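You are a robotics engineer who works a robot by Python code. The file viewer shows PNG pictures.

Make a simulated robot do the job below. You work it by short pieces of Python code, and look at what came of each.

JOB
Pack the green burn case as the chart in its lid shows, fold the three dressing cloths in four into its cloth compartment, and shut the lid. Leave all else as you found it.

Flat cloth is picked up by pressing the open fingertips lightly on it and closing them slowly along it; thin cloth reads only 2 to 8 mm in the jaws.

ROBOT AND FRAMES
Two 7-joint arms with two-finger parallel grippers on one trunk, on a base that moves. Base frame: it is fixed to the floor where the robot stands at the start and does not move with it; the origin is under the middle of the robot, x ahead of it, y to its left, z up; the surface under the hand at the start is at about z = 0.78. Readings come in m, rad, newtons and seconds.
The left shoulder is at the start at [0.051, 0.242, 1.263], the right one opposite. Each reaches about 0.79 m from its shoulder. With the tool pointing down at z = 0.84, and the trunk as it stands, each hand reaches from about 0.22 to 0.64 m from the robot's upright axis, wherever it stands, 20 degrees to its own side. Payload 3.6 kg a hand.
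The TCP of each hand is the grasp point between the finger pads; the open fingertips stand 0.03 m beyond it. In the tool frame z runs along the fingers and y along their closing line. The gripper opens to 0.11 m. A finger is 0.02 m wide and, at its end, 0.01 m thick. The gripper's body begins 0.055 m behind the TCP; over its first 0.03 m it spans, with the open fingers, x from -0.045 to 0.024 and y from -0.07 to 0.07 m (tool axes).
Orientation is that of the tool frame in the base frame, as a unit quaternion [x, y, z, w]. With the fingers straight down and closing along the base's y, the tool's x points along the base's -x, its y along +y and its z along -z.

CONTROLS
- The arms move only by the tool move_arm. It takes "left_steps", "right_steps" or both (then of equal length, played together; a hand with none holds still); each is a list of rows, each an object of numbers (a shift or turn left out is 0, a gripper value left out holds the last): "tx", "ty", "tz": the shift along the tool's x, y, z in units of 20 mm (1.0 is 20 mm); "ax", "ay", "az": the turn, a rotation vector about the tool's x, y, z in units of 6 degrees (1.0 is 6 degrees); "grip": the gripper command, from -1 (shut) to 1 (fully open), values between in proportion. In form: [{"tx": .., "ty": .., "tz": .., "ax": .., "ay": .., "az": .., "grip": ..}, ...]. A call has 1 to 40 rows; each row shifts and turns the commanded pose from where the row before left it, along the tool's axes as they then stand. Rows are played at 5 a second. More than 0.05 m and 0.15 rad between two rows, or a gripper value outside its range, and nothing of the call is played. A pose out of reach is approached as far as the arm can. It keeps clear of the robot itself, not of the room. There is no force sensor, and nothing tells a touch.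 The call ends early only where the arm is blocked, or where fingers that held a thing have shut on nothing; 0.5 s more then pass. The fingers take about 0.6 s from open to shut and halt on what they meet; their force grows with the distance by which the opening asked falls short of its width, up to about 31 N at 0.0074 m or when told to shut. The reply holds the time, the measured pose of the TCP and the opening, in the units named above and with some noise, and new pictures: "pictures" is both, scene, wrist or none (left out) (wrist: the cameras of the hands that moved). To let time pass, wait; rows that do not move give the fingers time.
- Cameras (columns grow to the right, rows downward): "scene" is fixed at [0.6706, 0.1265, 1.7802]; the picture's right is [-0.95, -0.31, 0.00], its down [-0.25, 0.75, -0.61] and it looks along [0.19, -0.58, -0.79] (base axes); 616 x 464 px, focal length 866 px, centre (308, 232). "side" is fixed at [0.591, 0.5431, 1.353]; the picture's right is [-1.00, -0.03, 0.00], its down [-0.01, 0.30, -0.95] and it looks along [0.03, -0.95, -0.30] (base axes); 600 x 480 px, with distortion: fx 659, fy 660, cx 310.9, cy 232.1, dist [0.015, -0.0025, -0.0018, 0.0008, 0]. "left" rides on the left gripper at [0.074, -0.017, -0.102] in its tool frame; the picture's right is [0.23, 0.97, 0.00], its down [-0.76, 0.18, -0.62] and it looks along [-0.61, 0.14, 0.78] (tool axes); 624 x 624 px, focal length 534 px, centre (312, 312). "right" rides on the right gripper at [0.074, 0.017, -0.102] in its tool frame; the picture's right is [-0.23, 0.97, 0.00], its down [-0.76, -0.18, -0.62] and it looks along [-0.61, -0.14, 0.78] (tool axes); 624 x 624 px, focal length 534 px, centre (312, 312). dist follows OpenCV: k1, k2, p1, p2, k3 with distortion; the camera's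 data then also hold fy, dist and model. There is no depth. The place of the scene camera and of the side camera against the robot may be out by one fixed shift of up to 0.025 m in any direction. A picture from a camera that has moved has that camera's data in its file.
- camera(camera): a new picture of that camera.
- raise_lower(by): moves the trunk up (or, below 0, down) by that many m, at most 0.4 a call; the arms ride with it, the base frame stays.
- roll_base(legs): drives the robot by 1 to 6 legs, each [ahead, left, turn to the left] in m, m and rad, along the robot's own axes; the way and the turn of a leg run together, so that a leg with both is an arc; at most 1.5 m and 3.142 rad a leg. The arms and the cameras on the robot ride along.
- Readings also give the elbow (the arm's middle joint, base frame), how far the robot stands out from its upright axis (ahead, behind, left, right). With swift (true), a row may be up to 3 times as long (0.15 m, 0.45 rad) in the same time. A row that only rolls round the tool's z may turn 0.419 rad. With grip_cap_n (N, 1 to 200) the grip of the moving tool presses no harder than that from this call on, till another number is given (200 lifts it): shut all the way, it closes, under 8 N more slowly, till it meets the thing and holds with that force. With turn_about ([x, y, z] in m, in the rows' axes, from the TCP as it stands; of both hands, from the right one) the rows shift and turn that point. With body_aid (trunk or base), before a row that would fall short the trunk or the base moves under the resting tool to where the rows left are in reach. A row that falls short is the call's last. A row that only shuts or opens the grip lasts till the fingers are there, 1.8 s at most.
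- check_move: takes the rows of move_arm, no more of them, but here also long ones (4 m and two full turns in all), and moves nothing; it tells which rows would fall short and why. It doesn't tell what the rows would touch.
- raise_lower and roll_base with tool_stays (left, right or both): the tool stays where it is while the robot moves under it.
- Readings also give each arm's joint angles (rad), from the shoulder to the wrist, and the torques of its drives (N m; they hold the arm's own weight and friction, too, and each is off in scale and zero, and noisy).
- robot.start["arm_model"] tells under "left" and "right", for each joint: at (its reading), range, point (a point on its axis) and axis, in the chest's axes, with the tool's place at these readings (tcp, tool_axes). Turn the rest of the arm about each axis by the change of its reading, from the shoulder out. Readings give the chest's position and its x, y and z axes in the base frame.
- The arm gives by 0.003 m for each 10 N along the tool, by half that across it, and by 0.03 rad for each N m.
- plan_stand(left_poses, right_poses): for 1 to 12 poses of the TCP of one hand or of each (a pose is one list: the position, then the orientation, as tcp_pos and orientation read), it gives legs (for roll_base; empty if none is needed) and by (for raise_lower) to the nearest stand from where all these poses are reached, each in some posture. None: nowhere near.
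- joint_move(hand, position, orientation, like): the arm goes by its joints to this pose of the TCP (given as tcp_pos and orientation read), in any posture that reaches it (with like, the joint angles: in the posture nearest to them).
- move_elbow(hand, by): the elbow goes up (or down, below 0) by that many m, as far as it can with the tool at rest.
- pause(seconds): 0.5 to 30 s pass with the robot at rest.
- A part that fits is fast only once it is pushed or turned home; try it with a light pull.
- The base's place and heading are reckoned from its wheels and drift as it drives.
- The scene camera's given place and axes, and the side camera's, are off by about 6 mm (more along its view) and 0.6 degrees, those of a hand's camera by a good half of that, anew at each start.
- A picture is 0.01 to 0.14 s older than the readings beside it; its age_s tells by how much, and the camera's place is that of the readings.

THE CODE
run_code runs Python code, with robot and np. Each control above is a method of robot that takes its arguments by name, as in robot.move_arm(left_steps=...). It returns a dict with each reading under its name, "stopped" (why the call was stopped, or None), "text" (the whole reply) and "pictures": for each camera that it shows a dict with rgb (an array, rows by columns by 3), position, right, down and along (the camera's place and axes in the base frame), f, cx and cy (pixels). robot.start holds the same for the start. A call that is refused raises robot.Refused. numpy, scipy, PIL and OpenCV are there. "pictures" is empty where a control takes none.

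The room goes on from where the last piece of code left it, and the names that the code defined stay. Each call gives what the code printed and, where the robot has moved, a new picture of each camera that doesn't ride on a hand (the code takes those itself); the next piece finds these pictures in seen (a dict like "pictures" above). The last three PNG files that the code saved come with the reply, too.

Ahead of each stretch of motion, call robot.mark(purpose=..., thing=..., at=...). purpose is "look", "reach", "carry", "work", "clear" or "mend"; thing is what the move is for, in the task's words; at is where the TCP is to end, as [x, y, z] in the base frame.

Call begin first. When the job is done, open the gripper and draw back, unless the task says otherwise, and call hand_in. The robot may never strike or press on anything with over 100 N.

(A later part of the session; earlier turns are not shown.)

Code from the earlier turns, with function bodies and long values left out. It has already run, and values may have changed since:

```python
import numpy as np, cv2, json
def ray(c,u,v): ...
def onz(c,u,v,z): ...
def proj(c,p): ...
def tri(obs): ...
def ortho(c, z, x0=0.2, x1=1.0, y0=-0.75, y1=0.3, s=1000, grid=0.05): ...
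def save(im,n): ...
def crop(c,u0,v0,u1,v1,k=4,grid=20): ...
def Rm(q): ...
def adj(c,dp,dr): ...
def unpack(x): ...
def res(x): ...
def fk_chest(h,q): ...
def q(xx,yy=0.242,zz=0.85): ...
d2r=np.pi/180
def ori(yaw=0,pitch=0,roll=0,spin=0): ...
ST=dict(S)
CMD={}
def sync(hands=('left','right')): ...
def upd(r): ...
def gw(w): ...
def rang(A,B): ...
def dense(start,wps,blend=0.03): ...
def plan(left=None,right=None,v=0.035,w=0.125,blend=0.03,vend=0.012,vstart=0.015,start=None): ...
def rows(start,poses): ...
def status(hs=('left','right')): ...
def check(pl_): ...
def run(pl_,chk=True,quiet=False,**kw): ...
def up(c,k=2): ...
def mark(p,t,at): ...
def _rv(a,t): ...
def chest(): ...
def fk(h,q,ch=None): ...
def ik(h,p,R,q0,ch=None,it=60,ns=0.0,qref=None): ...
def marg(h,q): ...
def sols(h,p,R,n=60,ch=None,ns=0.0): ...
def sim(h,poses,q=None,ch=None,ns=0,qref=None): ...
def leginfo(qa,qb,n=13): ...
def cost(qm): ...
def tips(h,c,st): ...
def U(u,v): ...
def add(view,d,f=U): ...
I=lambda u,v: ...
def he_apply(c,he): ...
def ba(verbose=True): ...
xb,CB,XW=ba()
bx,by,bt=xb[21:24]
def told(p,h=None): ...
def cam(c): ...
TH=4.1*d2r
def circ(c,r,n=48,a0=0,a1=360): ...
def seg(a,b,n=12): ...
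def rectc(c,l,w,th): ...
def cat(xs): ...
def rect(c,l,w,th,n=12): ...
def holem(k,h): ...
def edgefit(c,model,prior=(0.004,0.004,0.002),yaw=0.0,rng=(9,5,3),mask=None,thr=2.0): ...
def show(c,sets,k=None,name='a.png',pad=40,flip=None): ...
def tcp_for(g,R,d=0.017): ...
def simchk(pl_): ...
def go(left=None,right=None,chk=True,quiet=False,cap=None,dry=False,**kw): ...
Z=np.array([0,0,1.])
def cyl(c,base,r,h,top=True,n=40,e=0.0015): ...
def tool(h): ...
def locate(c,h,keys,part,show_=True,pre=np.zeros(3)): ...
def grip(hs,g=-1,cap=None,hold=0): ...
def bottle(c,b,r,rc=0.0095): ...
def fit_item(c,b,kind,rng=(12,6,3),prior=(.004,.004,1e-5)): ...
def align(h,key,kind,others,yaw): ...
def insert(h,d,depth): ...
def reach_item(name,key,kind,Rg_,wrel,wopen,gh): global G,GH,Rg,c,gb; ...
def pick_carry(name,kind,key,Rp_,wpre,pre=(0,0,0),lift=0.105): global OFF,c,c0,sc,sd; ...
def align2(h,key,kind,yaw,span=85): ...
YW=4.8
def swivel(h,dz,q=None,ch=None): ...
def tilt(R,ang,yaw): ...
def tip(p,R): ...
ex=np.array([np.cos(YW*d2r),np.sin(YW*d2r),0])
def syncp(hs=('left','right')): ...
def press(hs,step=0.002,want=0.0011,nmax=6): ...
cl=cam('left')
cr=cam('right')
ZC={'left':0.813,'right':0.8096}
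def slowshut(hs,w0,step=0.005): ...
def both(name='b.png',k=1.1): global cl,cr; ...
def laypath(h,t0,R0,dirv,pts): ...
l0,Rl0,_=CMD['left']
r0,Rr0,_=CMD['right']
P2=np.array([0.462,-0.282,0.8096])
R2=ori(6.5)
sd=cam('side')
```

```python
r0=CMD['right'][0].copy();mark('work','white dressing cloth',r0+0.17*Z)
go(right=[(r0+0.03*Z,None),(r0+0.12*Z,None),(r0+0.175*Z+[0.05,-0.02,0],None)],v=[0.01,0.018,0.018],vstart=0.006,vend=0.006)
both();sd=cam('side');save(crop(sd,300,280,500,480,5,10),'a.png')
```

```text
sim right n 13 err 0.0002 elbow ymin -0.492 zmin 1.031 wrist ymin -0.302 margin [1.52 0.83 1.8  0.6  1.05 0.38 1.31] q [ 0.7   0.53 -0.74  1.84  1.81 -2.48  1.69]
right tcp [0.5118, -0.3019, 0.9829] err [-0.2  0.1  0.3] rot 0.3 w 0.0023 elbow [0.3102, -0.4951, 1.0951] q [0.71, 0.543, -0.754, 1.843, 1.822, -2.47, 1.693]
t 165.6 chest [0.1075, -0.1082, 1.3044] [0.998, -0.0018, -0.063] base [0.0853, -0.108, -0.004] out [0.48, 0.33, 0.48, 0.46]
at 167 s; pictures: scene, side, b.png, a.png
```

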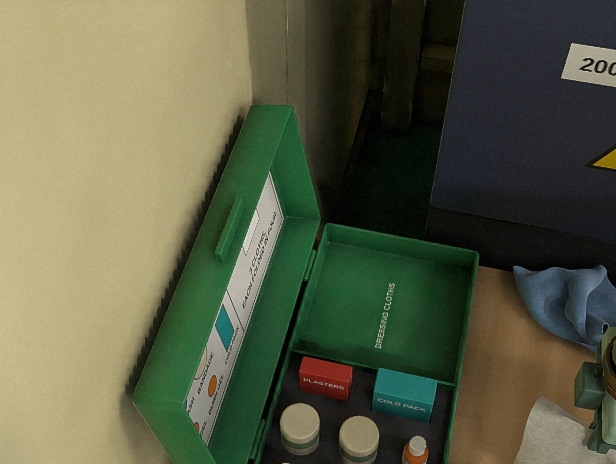

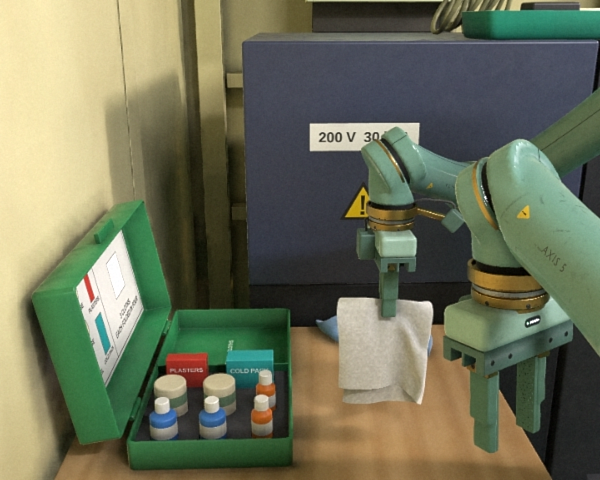

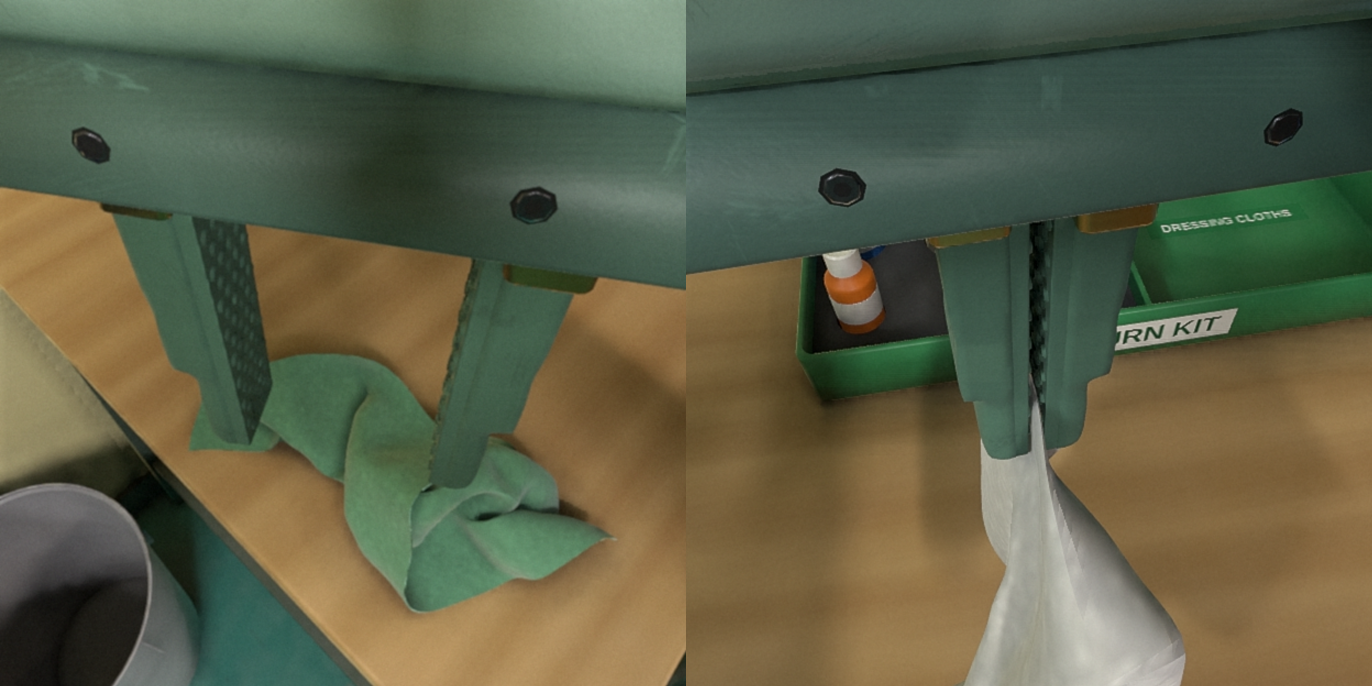

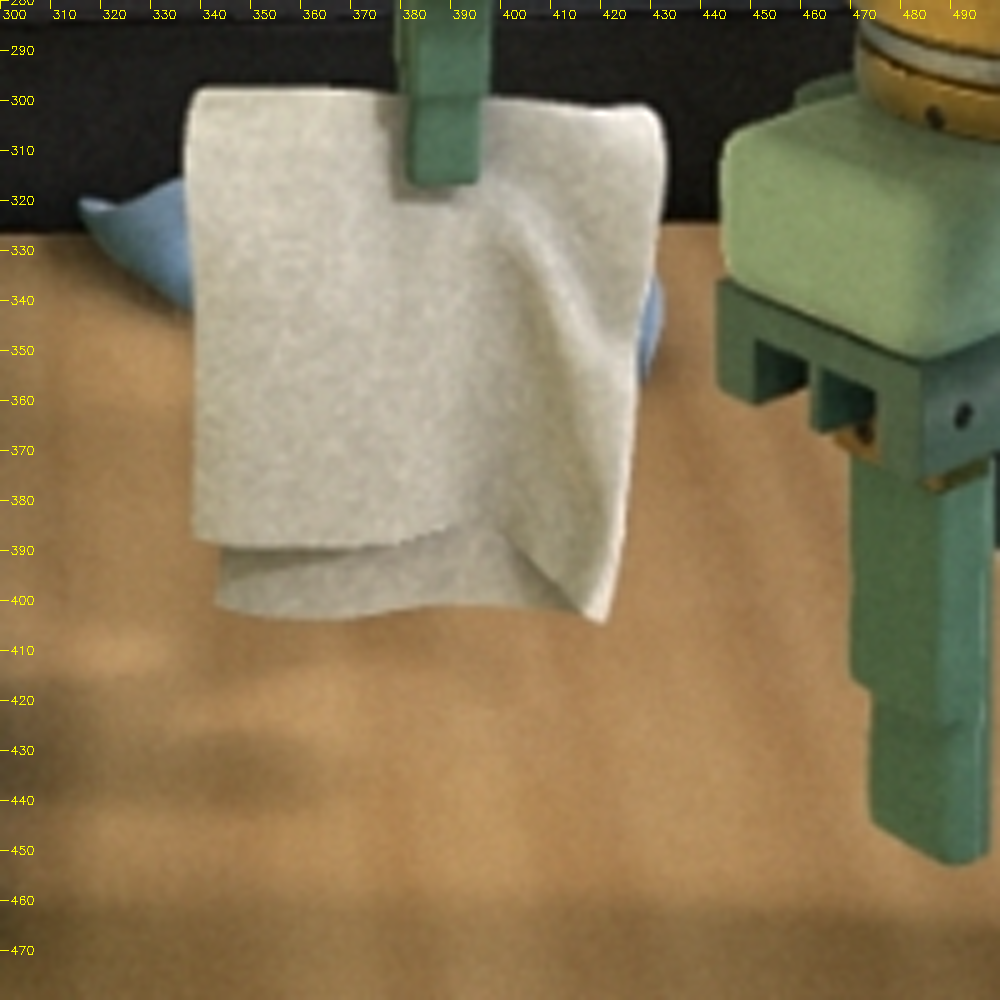

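```python
YC=(TH-bt)/d2r;cx=np.array([np.cos(YC*d2r),np.sin(YC*d2r),0]);cy=np.array([-cx[1],cx[0],0])
RC=ori(YC+90)
Rm_=tilt(RC,22,YC);Pm=np.array([0.70,-0.475,1.02])
mark('carry','white dressing cloth',[0.71,-0.49,0.82])
go(right=[([0.58,-0.39,1.03],tilt(ori(50),10,YC)),(Pm,Rm_)],v=0.025,w=0.11,vstart=0.008,vend=0.008,blend=0.08)
r=upd(robot.raise_lower(by=-0.15,tool_stays='both'));print(r['stopped']);sync();status()
both()
```

```text
sim right n 16 err 0.0 elbow ymin -0.5 zmin 1.093 wrist ymin -0.48 margin [1.83 0.89 1.84 0.68 1.06 0.36 1.41] q [ 0.87  0.5  -0.34  1.19  1.18 -1.81 -0.98]
right tcp [0.6989, -0.4762, 1.0193] err [-1.1 -1.2 -0.7] rot 0.4 w 0.0023 elbow [0.3451, -0.502, 1.1378] q [0.888, 0.546, -0.428, 1.197, 1.223, -1.77, -0.948]
t 170.9 chest [0.1075, -0.1084, 1.3044] [0.998, -0.0018, -0.0632] base [0.0853, -0.108, -0.004] out [0.65, 0.33, 0.48, 0.47]
None
left tcp [0.4413, 0.0503, 1.029] err [0. 0. 0.] rot 0.0 w 0.0441 elbow [0.4229, 0.316, 1.148] q [1.702, 0.712, -1.265, 2.276, 2.679, -2.393, 1.536]
right tcp [0.6991, -0.4761, 1.02] err [0. 0. 0.] rot 0.0 w 0.0023 elbow [0.3931, -0.535, 1.036] q [1.169, 0.668, -0.398, 1.494, 1.695, -2.344, -0.487]
t 174.1 chest [0.1487, -0.1083, 1.1549] [0.9841, -0.0017, -0.1777] base [0.0853, -0.108, -0.004] out [0.65, 0.33, 0.49, 0.5]
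at 175 s; pictures: scene, side, b.png
```

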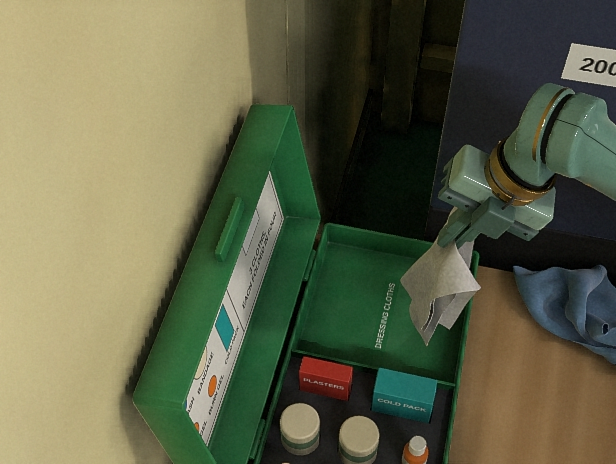

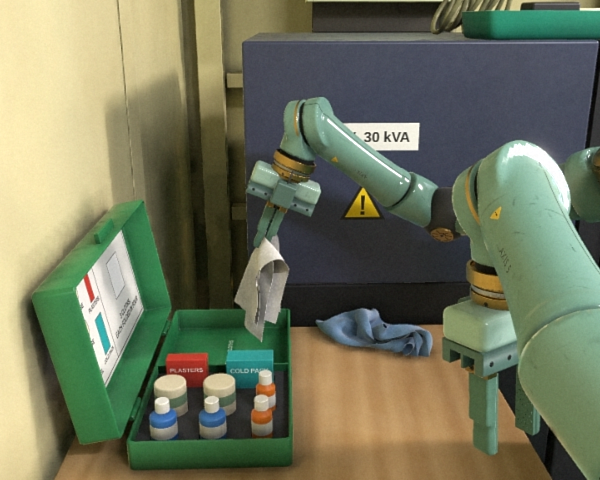

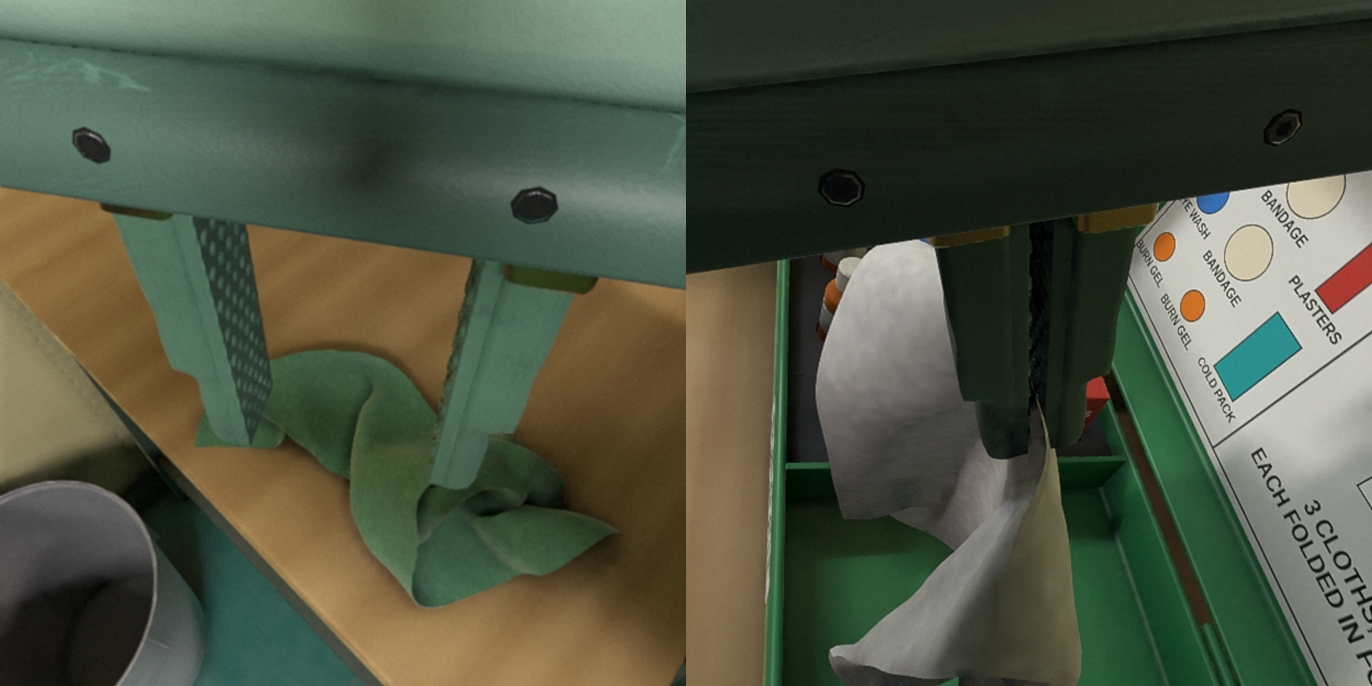

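```python
sd=cam('side');sc=cam('scene')
save(np.hstack([crop(sd,210,215,320,355,6,10),crop(sc,385,215,495,355,6,10)]),'a.png')
CH22=(np.array([0.1941,-0.1085,1.0445]),np.array([[0.9529,-0.0017,-0.3032],[0.0017,1,0],[0.3032,0,0.9529]]).T)
print('compartment corners',[told(p,'right').round(3) for p in(XW['C'],XW['B'],[0.8845,-0.5771,0.83])])
for nm,ch in(('now',None),('low',CH22)):
    for xx in(0.81,0.83):
        print(nm,xx,[(t,round(ik('right',tip([xx,-0.485,0.925],tilt(RC,t,YC)),tilt(RC,t,YC),ST['right_joint angles'],ch)[1],4)) for t in(0,5,10,15,20,25,30)])
```

```text
compartment corners [array([ 0.662, -0.391,  0.822]), array([ 0.674, -0.599,  0.825]), array([ 0.884, -0.578,  0.827])]
now 0.81 [(0, np.float64(0.0699)), (5, np.float64(0.0464)), (10, np.float64(0.0246)), (15, np.float64(0.0002)), (20, np.float64(0.0)), (25, np.float64(0.0)), (30, np.float64(0.0))]
now 0.83 [(0, np.float64(0.0923)), (5, np.float64(0.0683)), (10, np.float64(0.0461)), (15, np.float64(0.0256)), (20, np.float64(0.0014)), (25, np.float64(0.0001)), (30, np.float64(0.0))]
low 0.81 [(0, np.float64(0.0337)), (5, np.float64(0.0008)), (10, np.float64(0.0001)), (15, np.float64(0.0)), (20, np.float64(0.0)), (25, np.float64(0.0)), (30, np.float64(0.0))]
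low 0.83 [(0, np.float64(0.0588)), (5, np.float64(0.0323)), (10, np.float64(0.0015)), (15, np.float64(0.0001)), (20, np.float64(0.0001)), (25, np.float64(0.0)), (30, np.float64(0.0))]
at 175 s; pictures: a.png
```

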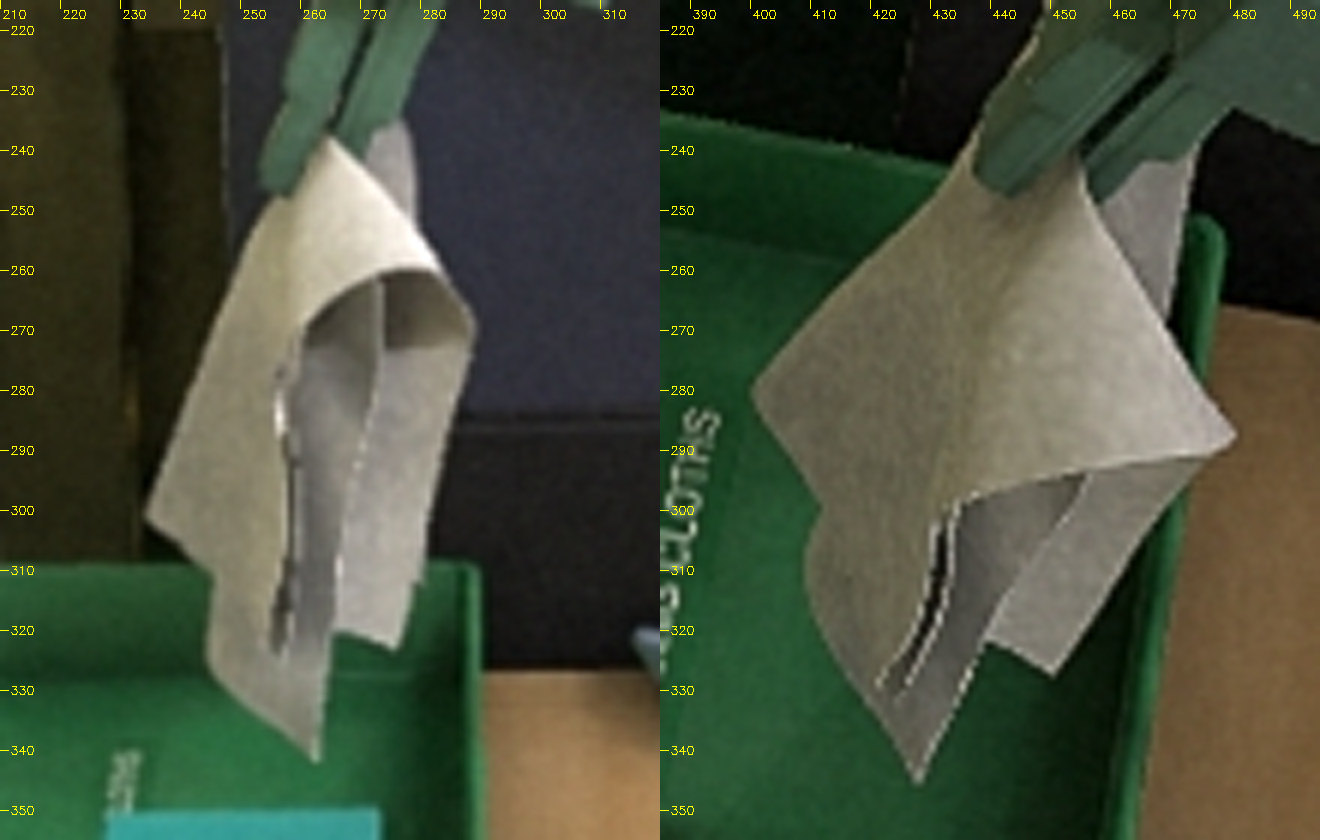

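```python
r=upd(robot.raise_lower(by=-0.11,tool_stays='right'));print(r['stopped']);sync();status()
go(right=[([0.745,-0.485,1.0],tilt(RC,-3,YC))],v=0.015,w=0.08,vstart=0.006,vend=0.006)
sd=cam('side');sc=cam('scene');cr=cam('right')
save(np.hstack([crop(sd,190,215,300,355,6,10),crop(sc,350,215,460,355,6,10)]),'a.png');save(up(cr,1.5),'b.png')
```

```text
None
left tcp [0.442, 0.0504, 0.9189] err [0. 0. 0.] rot 0.0 w 0.0441 elbow [0.4409, 0.324, 1.1381] q [2.302, 0.75, -1.716, 2.428, 2.51, -1.824, 1.243]
right tcp [0.6993, -0.4761, 1.0189] err [0. 0. 0.] rot 0.0 w 0.0023 elbow [0.4299, -0.5719, 1.005] q [1.613, 0.841, -0.613, 1.587, 2.206, -2.595, -0.12]
t 177.4 chest [0.1939, -0.1085, 1.0452] [0.9531, -0.0017, -0.3025] base [0.0853, -0.108, -0.004] out [0.65, 0.33, 0.5, 0.54]
 sim right n 6 err 0.0001 elbow ymin -0.565 zmin 1.014 wrist ymin -0.484 margin [1.   0.96 1.51 0.72 0.39 0.02 2.77] q [ 1.97  0.55 -1.06  0.76  2.48 -2.84 -0.23]
right tcp [0.7449, -0.4851, 1.0006] err [-0.1 -0.1  0.6] rot 0.3 w 0.0023 elbow [0.483, -0.498, 1.092] q [2.04, 0.579, -1.262, 0.752, 2.485, -2.655, -0.38]
t 179.4 chest [0.194, -0.1088, 1.0444] [0.953, -0.0017, -0.3031] base [0.0853, -0.108, -0.004] out [0.73, 0.33, 0.5, 0.48]
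at 180 s; pictures: scene, side, a.png, b.png
```

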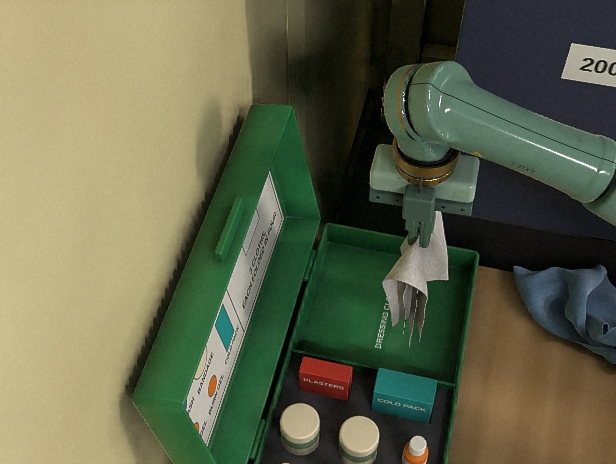

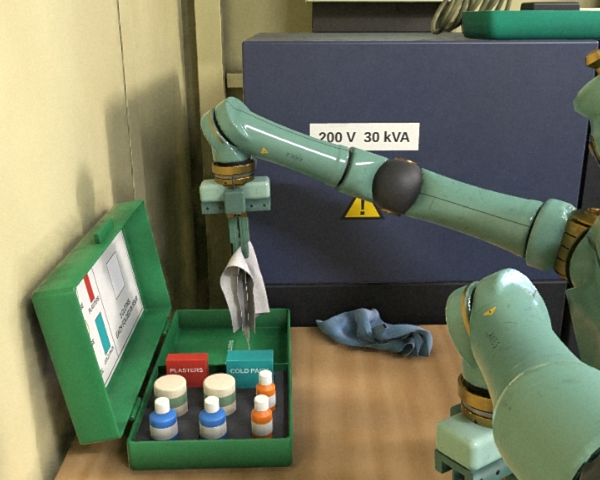

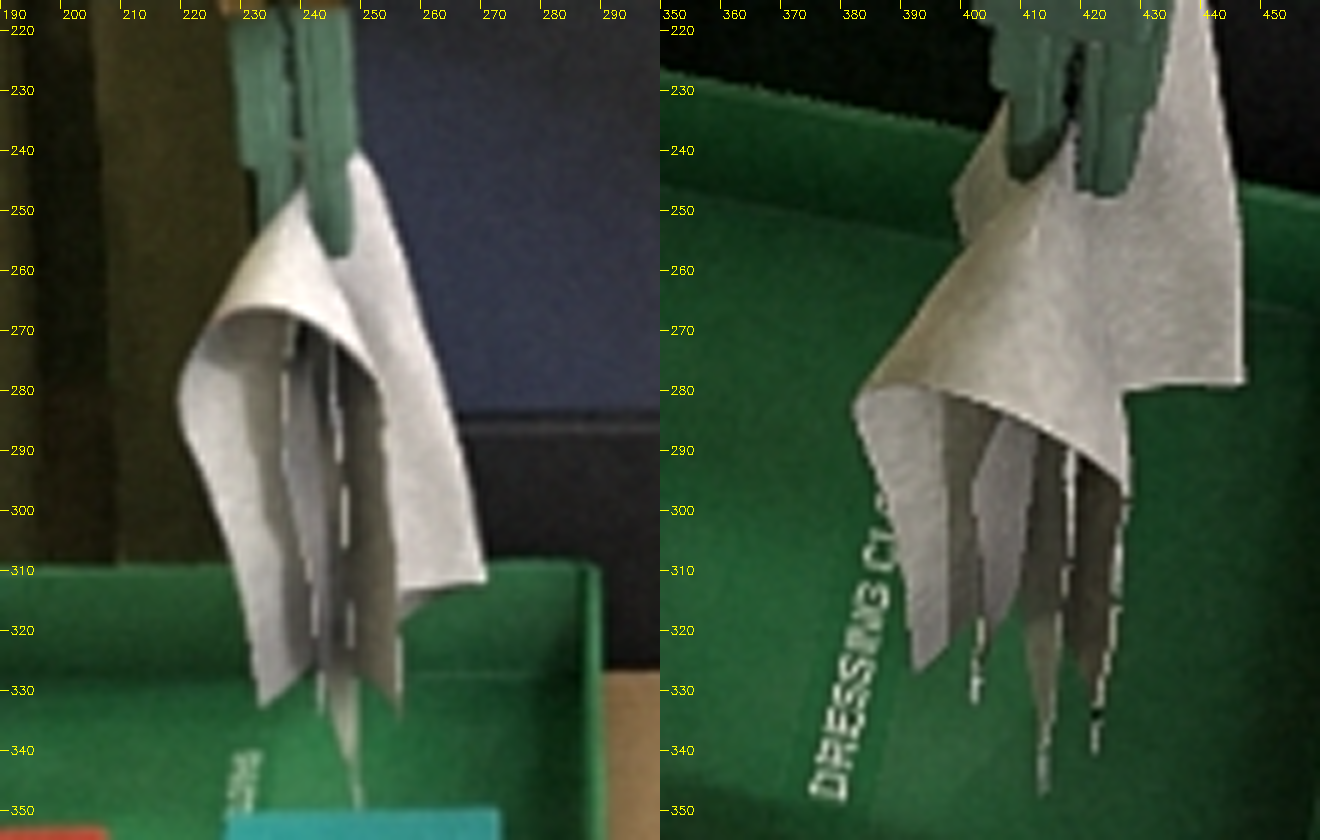

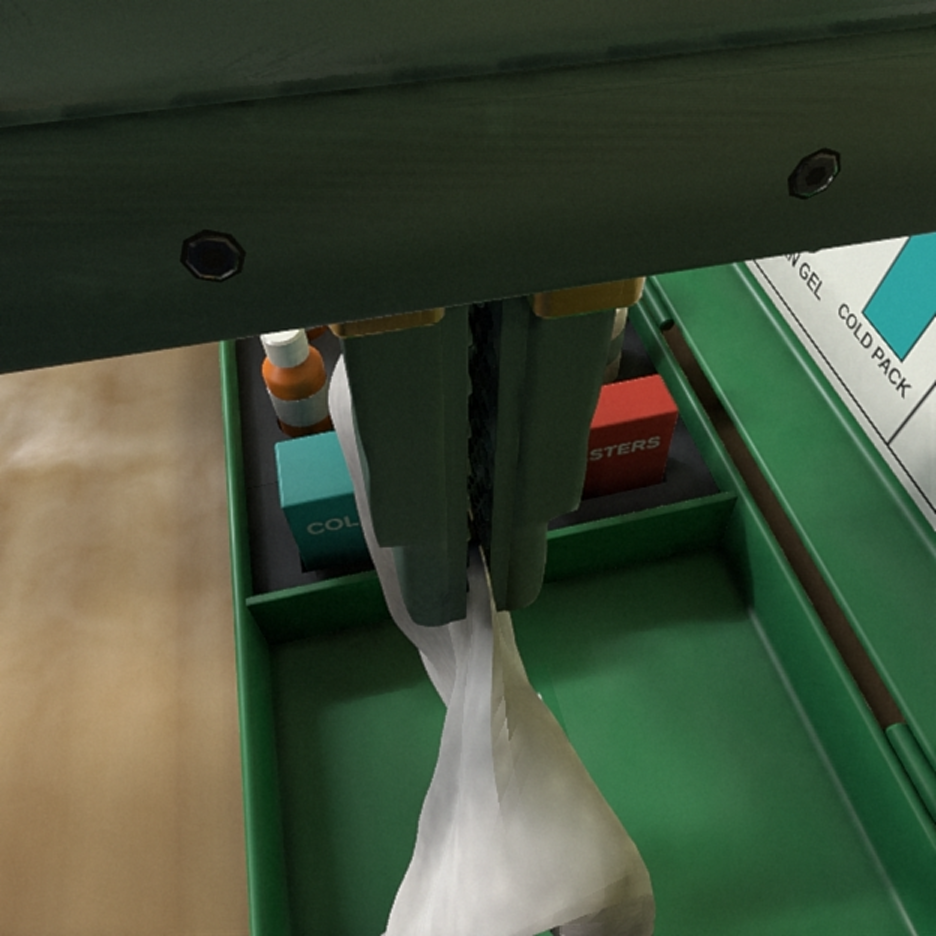

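```python
ZFL=0.785
def compath(pts,x0=0.848,yc=-0.489,zf=ZFL):
    o=[]
    for s,hh,ti in pts:
        R=tilt(RC,ti,YC);t=np.array([0.77,yc,zf+hh])+(x0-0.77+s)*cx;o.append((tip(t,R),R))
    return o
Wc=compath([(-0.017,0.165,11),(-0.015,0.138,12),(-0.045,0.110,13),(-0.085,0.073,16),(-0.115,0.04,19),(-0.132,0.013,21)])
go(right=Wc,v=0.014,vstart=0.006,vend=0.005,blend=0.012)
sd=cam('side');sc=cam('scene');cr=cam('right');save(crop(sc,290,200,500,400,5,10),'a.png');save(up(cr,1.5),'b.png')
```

```text
sim right n 21 err 0.0008 elbow ymin -0.611 zmin 0.973 wrist ymin -0.499 margin [0.92 0.71 1.37 0.16 0.5  0.26 1.87] q [ 1.4   1.06 -1.03  1.64  1.69 -1.63 -0.65]
Traceback (most recent call last):
  File "code73", line 9, in <module>
    go(right=Wc,v=0.014,vstart=0.006,vend=0.005,blend=0.012)
    ~~^^^^^^^^^^^^^^^^^^^^^^^^^^^^^^^^^^^^^^^^^^^^^^^^^^^^^^
  File "code20", line 51, in go
    pl_=plan(left,right,**kw);simchk(pl_)
                              ~~~~~~^^^^^
  File "code20", line 48, in simchk
    if h=='right' and (E[:,1].min()<-0.578 or W[:,1].min()<-0.585): raise RuntimeError('machine')
                                                                    ^^^^^^^^^^^^^^^^^^^^^^^^^^^^^
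RuntimeError: machine
at 180 s; pictures: none, as the robot has not moved
```

```python
ps=plan(right=Wc,v=0.014,vstart=0.006,vend=0.005,blend=0.012)['right']
for dz in(0.06,0.08,0.095,0.11):
    q_=swivel('right',dz);o=sim('right',ps,q=q_);E=np.array([x[2][3] for x in o])
    print(dz,q_.round(2),fk('right',q_)[2][3],'err',round(max(x[1] for x in o),4),'ymin',E[:,1].min().round(3),'end',E[-1].round(3),np.min([marg('right',x[0]) for x in o],0).round(2),o[-1][0].round(2))
```

```text
0.06 [ 2.35  0.55 -2.14  0.75  2.8  -2.13 -0.8 ] [ 0.4681 -0.4918  1.1509] err 0.8377 ymin -0.487 end [ 0.457 -0.208  0.905] [0.64 0.02 0.44 0.02 0.03 0.08 0.02] [ 1.39 -0.38 -1.66  0.05  2.41 -2.25 -2.98]
0.08 [ 2.36  0.53 -2.2   0.75  2.83 -2.1  -0.83] [ 0.4676 -0.4897  1.1547] err 0.8388 ymin -0.485 end [ 0.456 -0.208  0.904] [0.62 0.02 0.38 0.02 0.02 0.07 0.02] [ 1.39 -0.38 -1.66  0.05  2.41 -2.25 -2.98]
0.095 [ 2.36  0.53 -2.2   0.75  2.83 -2.1  -0.83] [ 0.4676 -0.4897  1.1547] err 0.8388 ymin -0.485 end [ 0.456 -0.208  0.904] [0.62 0.02 0.38 0.02 0.02 0.07 0.02] [ 1.39 -0.38 -1.66  0.05  2.41 -2.25 -2.98]
0.11 [ 2.36  0.53 -2.2   0.75  2.83 -2.1  -0.83] [ 0.4676 -0.4897  1.1547] err 0.8388 ymin -0.485 end [ 0.456 -0.208  0.904] [0.62 0.02 0.38 0.02 0.02 0.07 0.02] [ 1.39 -0.38 -1.66  0.05  2.41 -2.25 -2.98]
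at 180 s; pictures: none, as the robot has not moved
```

```python
Wc=compath([(-0.019,0.158,14),(-0.022,0.136,14),(-0.047,0.109,15),(-0.085,0.073,17),(-0.115,0.04,19),(-0.132,0.013,21)])
p1=plan(right=Wc[:1],v=0.014,vstart=0.006,vend=0.005)['right'];o1=sim('right',p1);print(o1[-1][0].round(2),o1[-1][1],o1[-1][2][3])
p2=plan(right=Wc[1:],v=0.014,vstart=0.006,vend=0.005,blend=0.012,start={'right':list(p1[-1])})['right']
for dz in(0.04,0.06,0.07,0.08):
    q_=swivel('right',dz,q=o1[-1][0]);o=sim('right',p2,q=q_);E=np.array([x[2][3] for x in o])
    print(dz,q_.round(2),fk('right',q_)[2][3],'err',round(max(x[1] for x in o),4),'ymin',E[:,1].min().round(3),'end',E[-1].round(3),np.min([marg('right',x[0]) for x in o],0).round(2),o[-1][0].round(2))
print(check({'right':p1}))
```

```text
[ 1.94  0.47 -1.04  0.57  1.81 -2.05 -0.92] 1.2716628258908403e-05 [ 0.4995 -0.4706  1.072 ]
0.04 [ 2.16  0.5  -1.83  0.57  2.36 -1.76 -1.04] [ 0.4903 -0.4754  1.1102] err 0.0 ymin -0.614 end [ 0.379 -0.614  1.063] [0.81 0.92 0.6  0.58 0.52 1.13 1.97] [ 2.09  1.09 -1.97  1.64  1.8  -1.21 -0.72]
0.06 [ 2.26  0.45 -2.26  0.57  2.68 -1.62 -1.15] [ 0.4883 -0.4665  1.1302] err 0.0002 ymin -0.589 end [ 0.393 -0.589  1.129] [0.5  0.87 0.02 0.58 0.2  1.28 1.85] [ 2.46  0.92 -2.55  1.64  1.95 -0.88 -0.83]
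0.07 [ 2.3   0.42 -2.43  0.57  2.83 -1.58 -1.2 ] [ 0.4883 -0.4607  1.1373] err 0.0002 ymin -0.589 end [ 0.393 -0.589  1.129] [0.48 0.84 0.02 0.58 0.05 1.33 1.8 ] [ 2.46  0.92 -2.55  1.64  1.95 -0.88 -0.83]
0.08 [ 2.3   0.42 -2.43  0.57  2.83 -1.58 -1.2 ] [ 0.4883 -0.4607  1.1373] err 0.0002 ymin -0.589 end [ 0.393 -0.589  1.129] [0.48 0.84 0.02 0.58 0.05 1.33 1.8 ] [ 2.46  0.92 -2.55  1.64  1.95 -0.88 -0.83]
every row is in reach
at 181 s; pictures: scene, side
```

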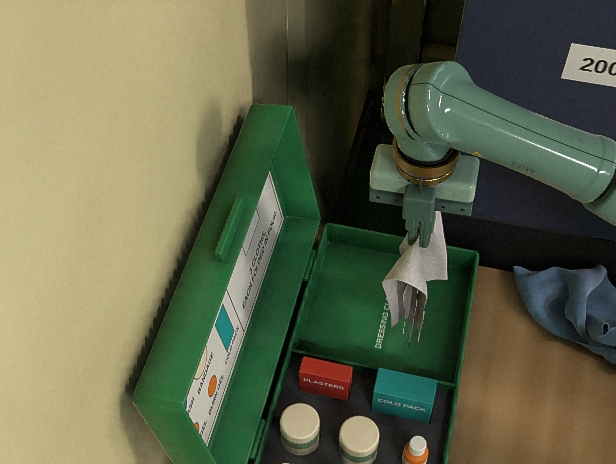

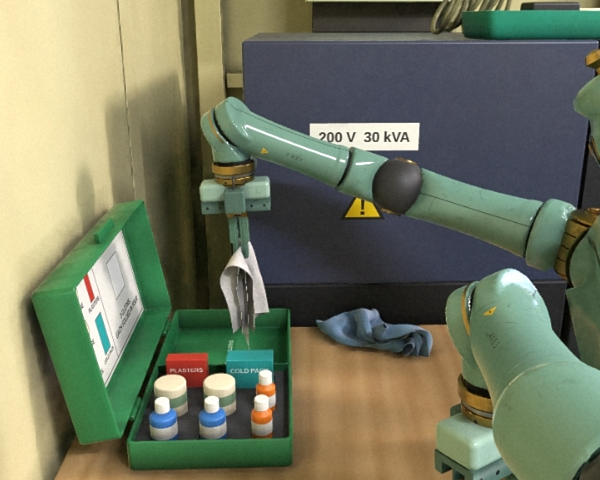

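```python
Wc=compath([(-0.017,0.160,12),(-0.018,0.137,12),(-0.045,0.110,12),(-0.072,0.086,12),(-0.112,0.042,17),(-0.132,0.013,21)])
go(right=Wc[:4],v=0.014,vstart=0.006,vend=0.005,blend=0.012)
sd=cam('side');sc=cam('scene');cr=cam('right');save(crop(sc,290,200,500,400,5,10),'a.png');save(up(cr,1.5),'b.png')
```

```text
sim right n 14 err 0.0001 elbow ymin -0.545 zmin 1.011 wrist ymin -0.492 margin [0.95 0.8  1.37 0.37 0.49 0.26 1.99] q [ 1.71  0.75 -1.06  1.12  1.91 -2.04 -0.68]
right tcp [0.7691, -0.4888, 0.9003] err [-0.7  0.2 -0. ] rot 0.4 w 0.0023 elbow [0.4561, -0.545, 1.0121] q [1.712, 0.752, -1.065, 1.121, 1.925, -2.046, -0.677]
t 184.2 chest [0.1941, -0.1086, 1.0444] [0.9529, -0.0017, -0.3032] base [0.0853, -0.108, -0.004] out [0.73, 0.33, 0.5, 0.51]
at 184 s; pictures: scene, side, a.png, b.png
```

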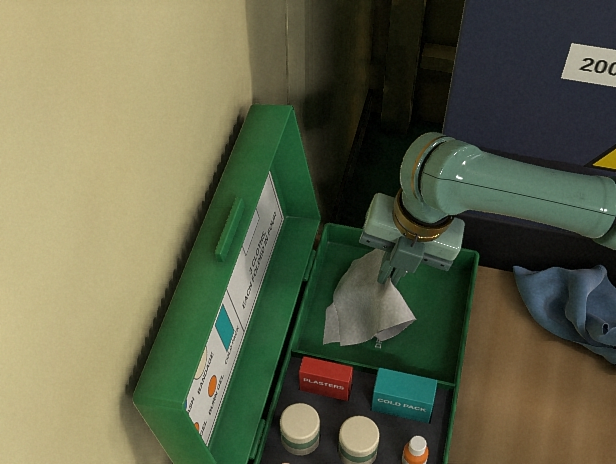

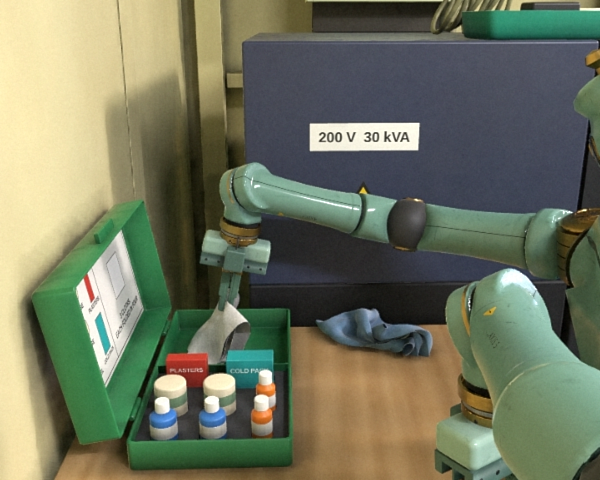

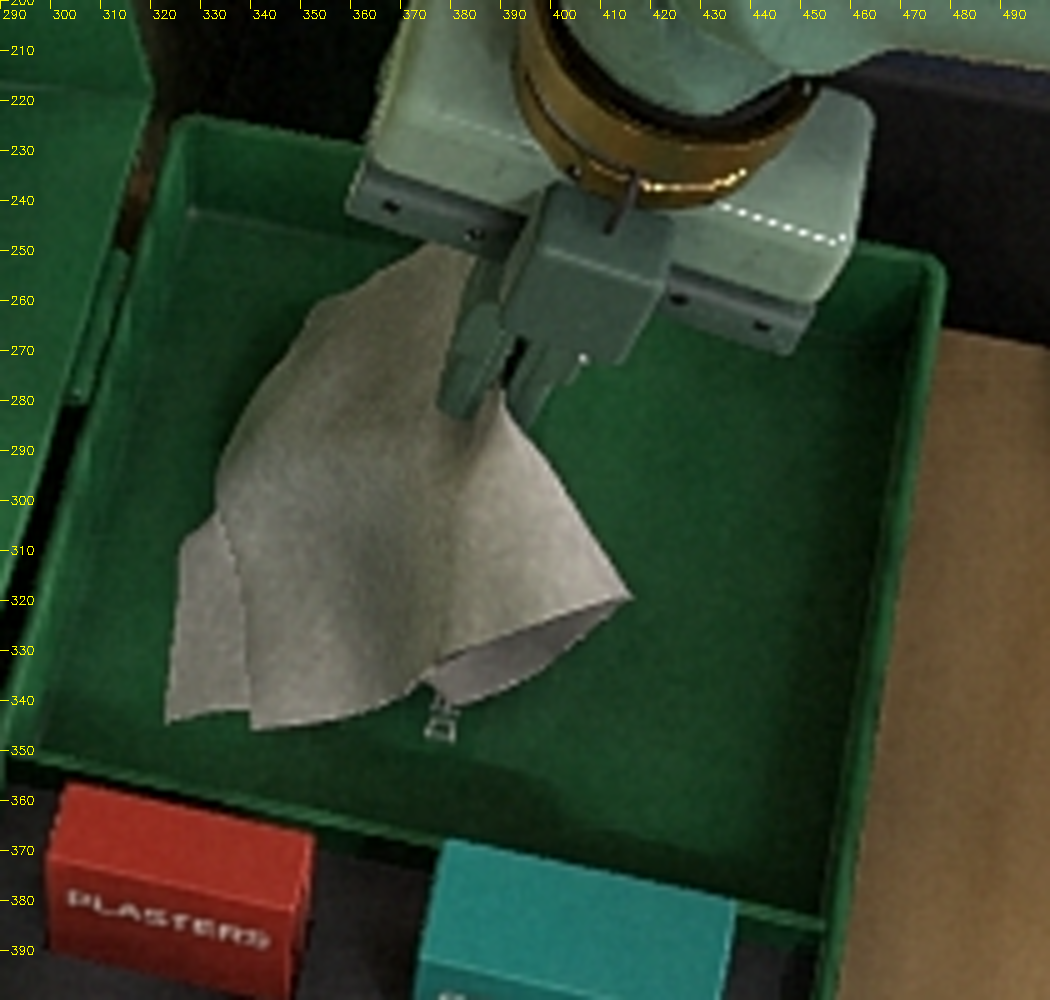

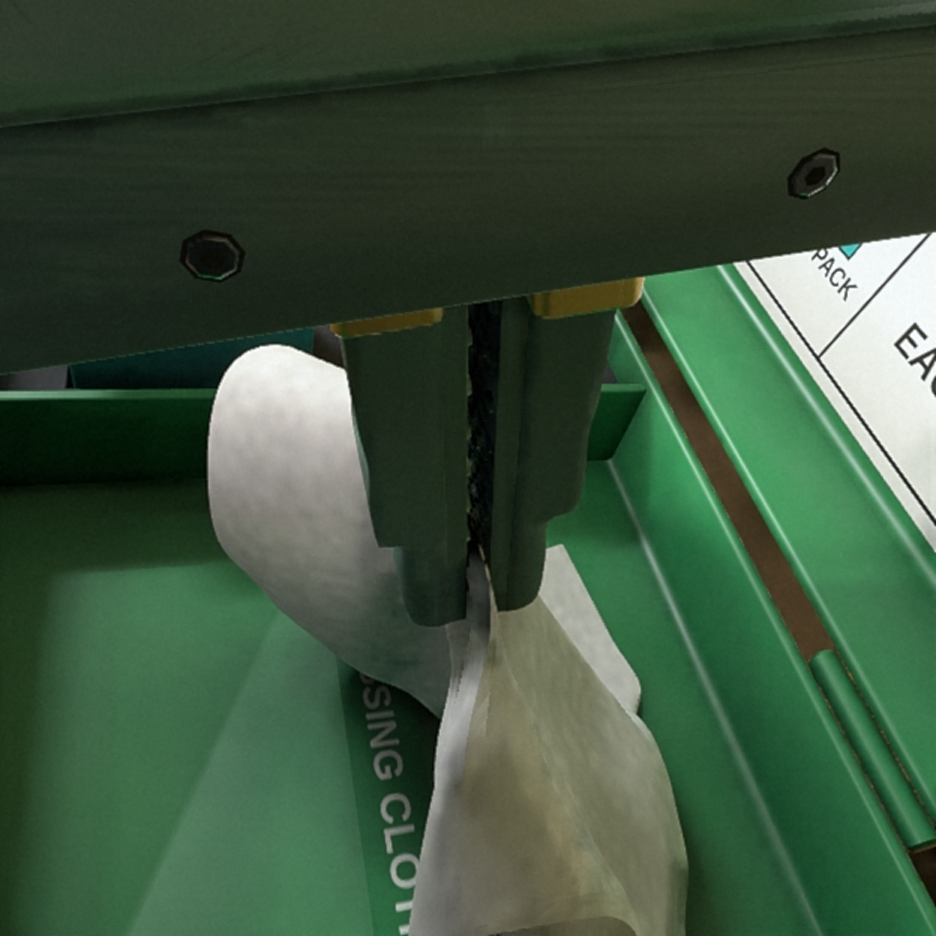

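```python
r=upd(robot.raise_lower(by=0.125,tool_stays='right'));print(r['stopped']);sync();status()
go(right=Wc[4:],v=0.012,vstart=0.006,vend=0.005,blend=0.012)
sd=cam('side');sc=cam('scene');cr=cam('right');save(crop(sc,290,200,500,400,5,10),'a.png');save(up(cr,1.5),'b.png')
```

```text
None
left tcp [0.4424, 0.0497, 1.0432] err [0. 0. 0.] rot 0.0 w 0.0441 elbow [0.389, 0.3128, 1.2891] q [2.269, 0.7, -1.909, 2.257, 2.459, -1.703, 0.998]
right tcp [0.7694, -0.4887, 0.9003] err [0. 0. 0.] rot 0.0 w 0.0023 elbow [0.4421, -0.4761, 1.1038] q [1.47, 0.497, -1.119, 0.585, 1.665, -1.607, -1.131]
t 186.7 chest [0.1439, -0.1082, 1.1702] [0.9866, -0.0018, -0.1634] base [0.0853, -0.108, -0.004] out [0.73, 0.33, 0.49, 0.48]
 sim right n 9 err 0.0 elbow ymin -0.565 zmin 1.053 wrist ymin -0.499 margin [1.53 0.95 1.43 0.65 1.2  1.27 1.91] q [ 1.16  0.84 -1.14  1.23  1.47 -1.27 -0.93]
right tcp [0.7052, -0.4943, 0.8269] err [-0.2 -0.6  0.9] rot 0.6 w 0.0023 elbow [0.358, -0.566, 1.0509] q [1.145, 0.841, -1.115, 1.237, 1.47, -1.274, -0.929]
t 188.9 chest [0.1436, -0.1085, 1.1701] [0.9866, -0.0017, -0.1632] base [0.0853, -0.108, -0.004] out [0.66, 0.33, 0.49, 0.53]
at 189 s; pictures: scene, side, a.png, b.png
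```

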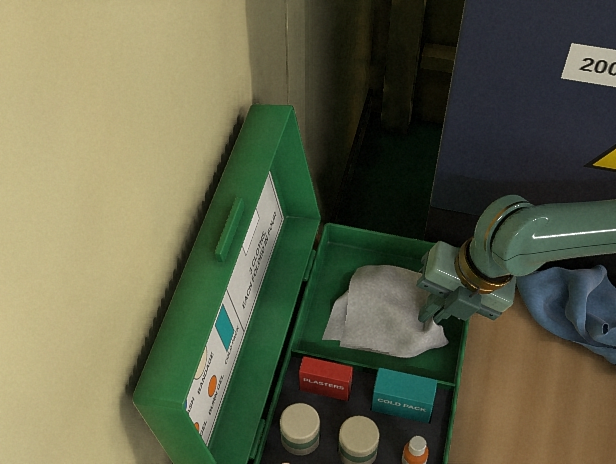

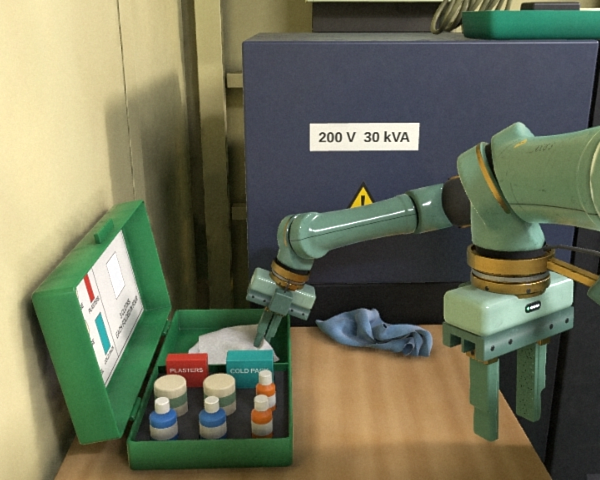

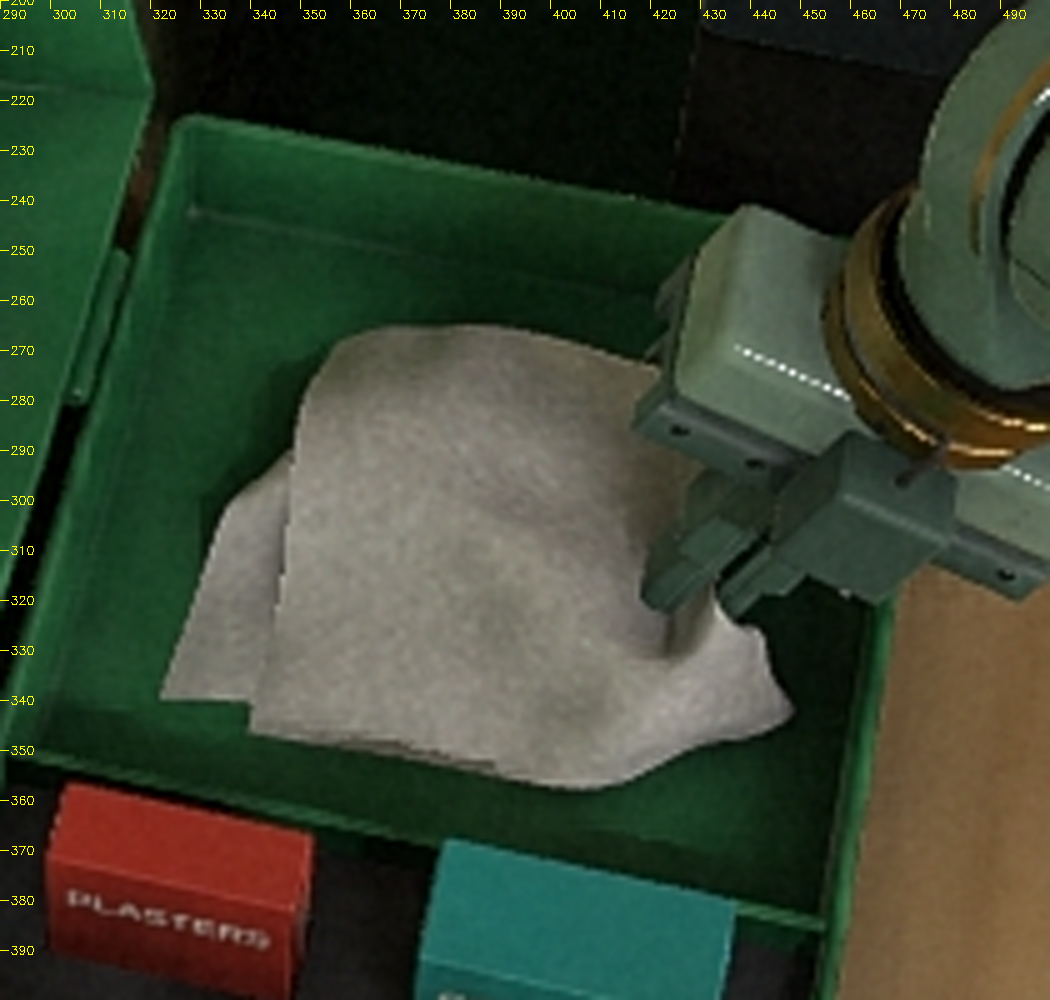

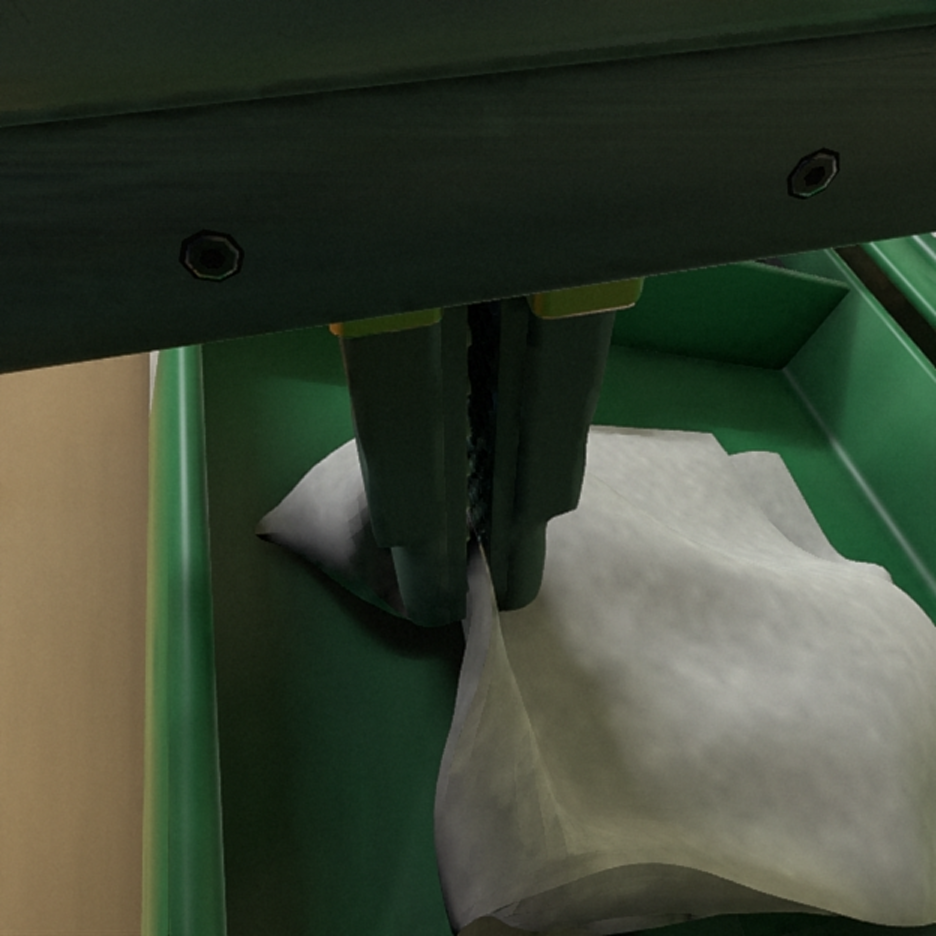

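```python
mark('clear','white dressing cloth',CMD['right'][0]+0.1*Z)
grip('right',gw(0.017))
r0,Rr0,_=CMD['right']
go(right=[(r0-0.035*Rr0[:,2],None),([0.73,-0.50,0.95],tilt(ori(70),8,YC),gw(0.06))],vstart=0.008)
sd=cam('side');sc=cam('scene');cr=cam('right');save(crop(sc,290,200,500,400,5,10),'a.png');save(up(cr,2),'b.png')
```

```text
grip [0.0175] t 194.0 None
 sim right n 7 err 0.0001 elbow ymin -0.577 zmin 1.055 wrist ymin -0.502 margin [1.47 1.09 1.42 0.89 1.03 1.   2.1 ] q [ 1.49  0.68 -1.14  0.93  1.83 -1.86 -0.45]
right tcp [0.7294, -0.5006, 0.9507] err [-0.6 -0.6  0.7] rot 0.4 w 0.06 elbow [0.4141, -0.5301, 1.116] q [1.487, 0.693, -1.126, 0.942, 1.829, -1.866, -0.443]
t 195.8 chest [0.1438, -0.1083, 1.17] [0.9866, -0.0018, -0.1634] base [0.0853, -0.108, -0.004] out [0.7, 0.33, 0.49, 0.49]
at 196 s; pictures: scene, side, a.png, b.png
```

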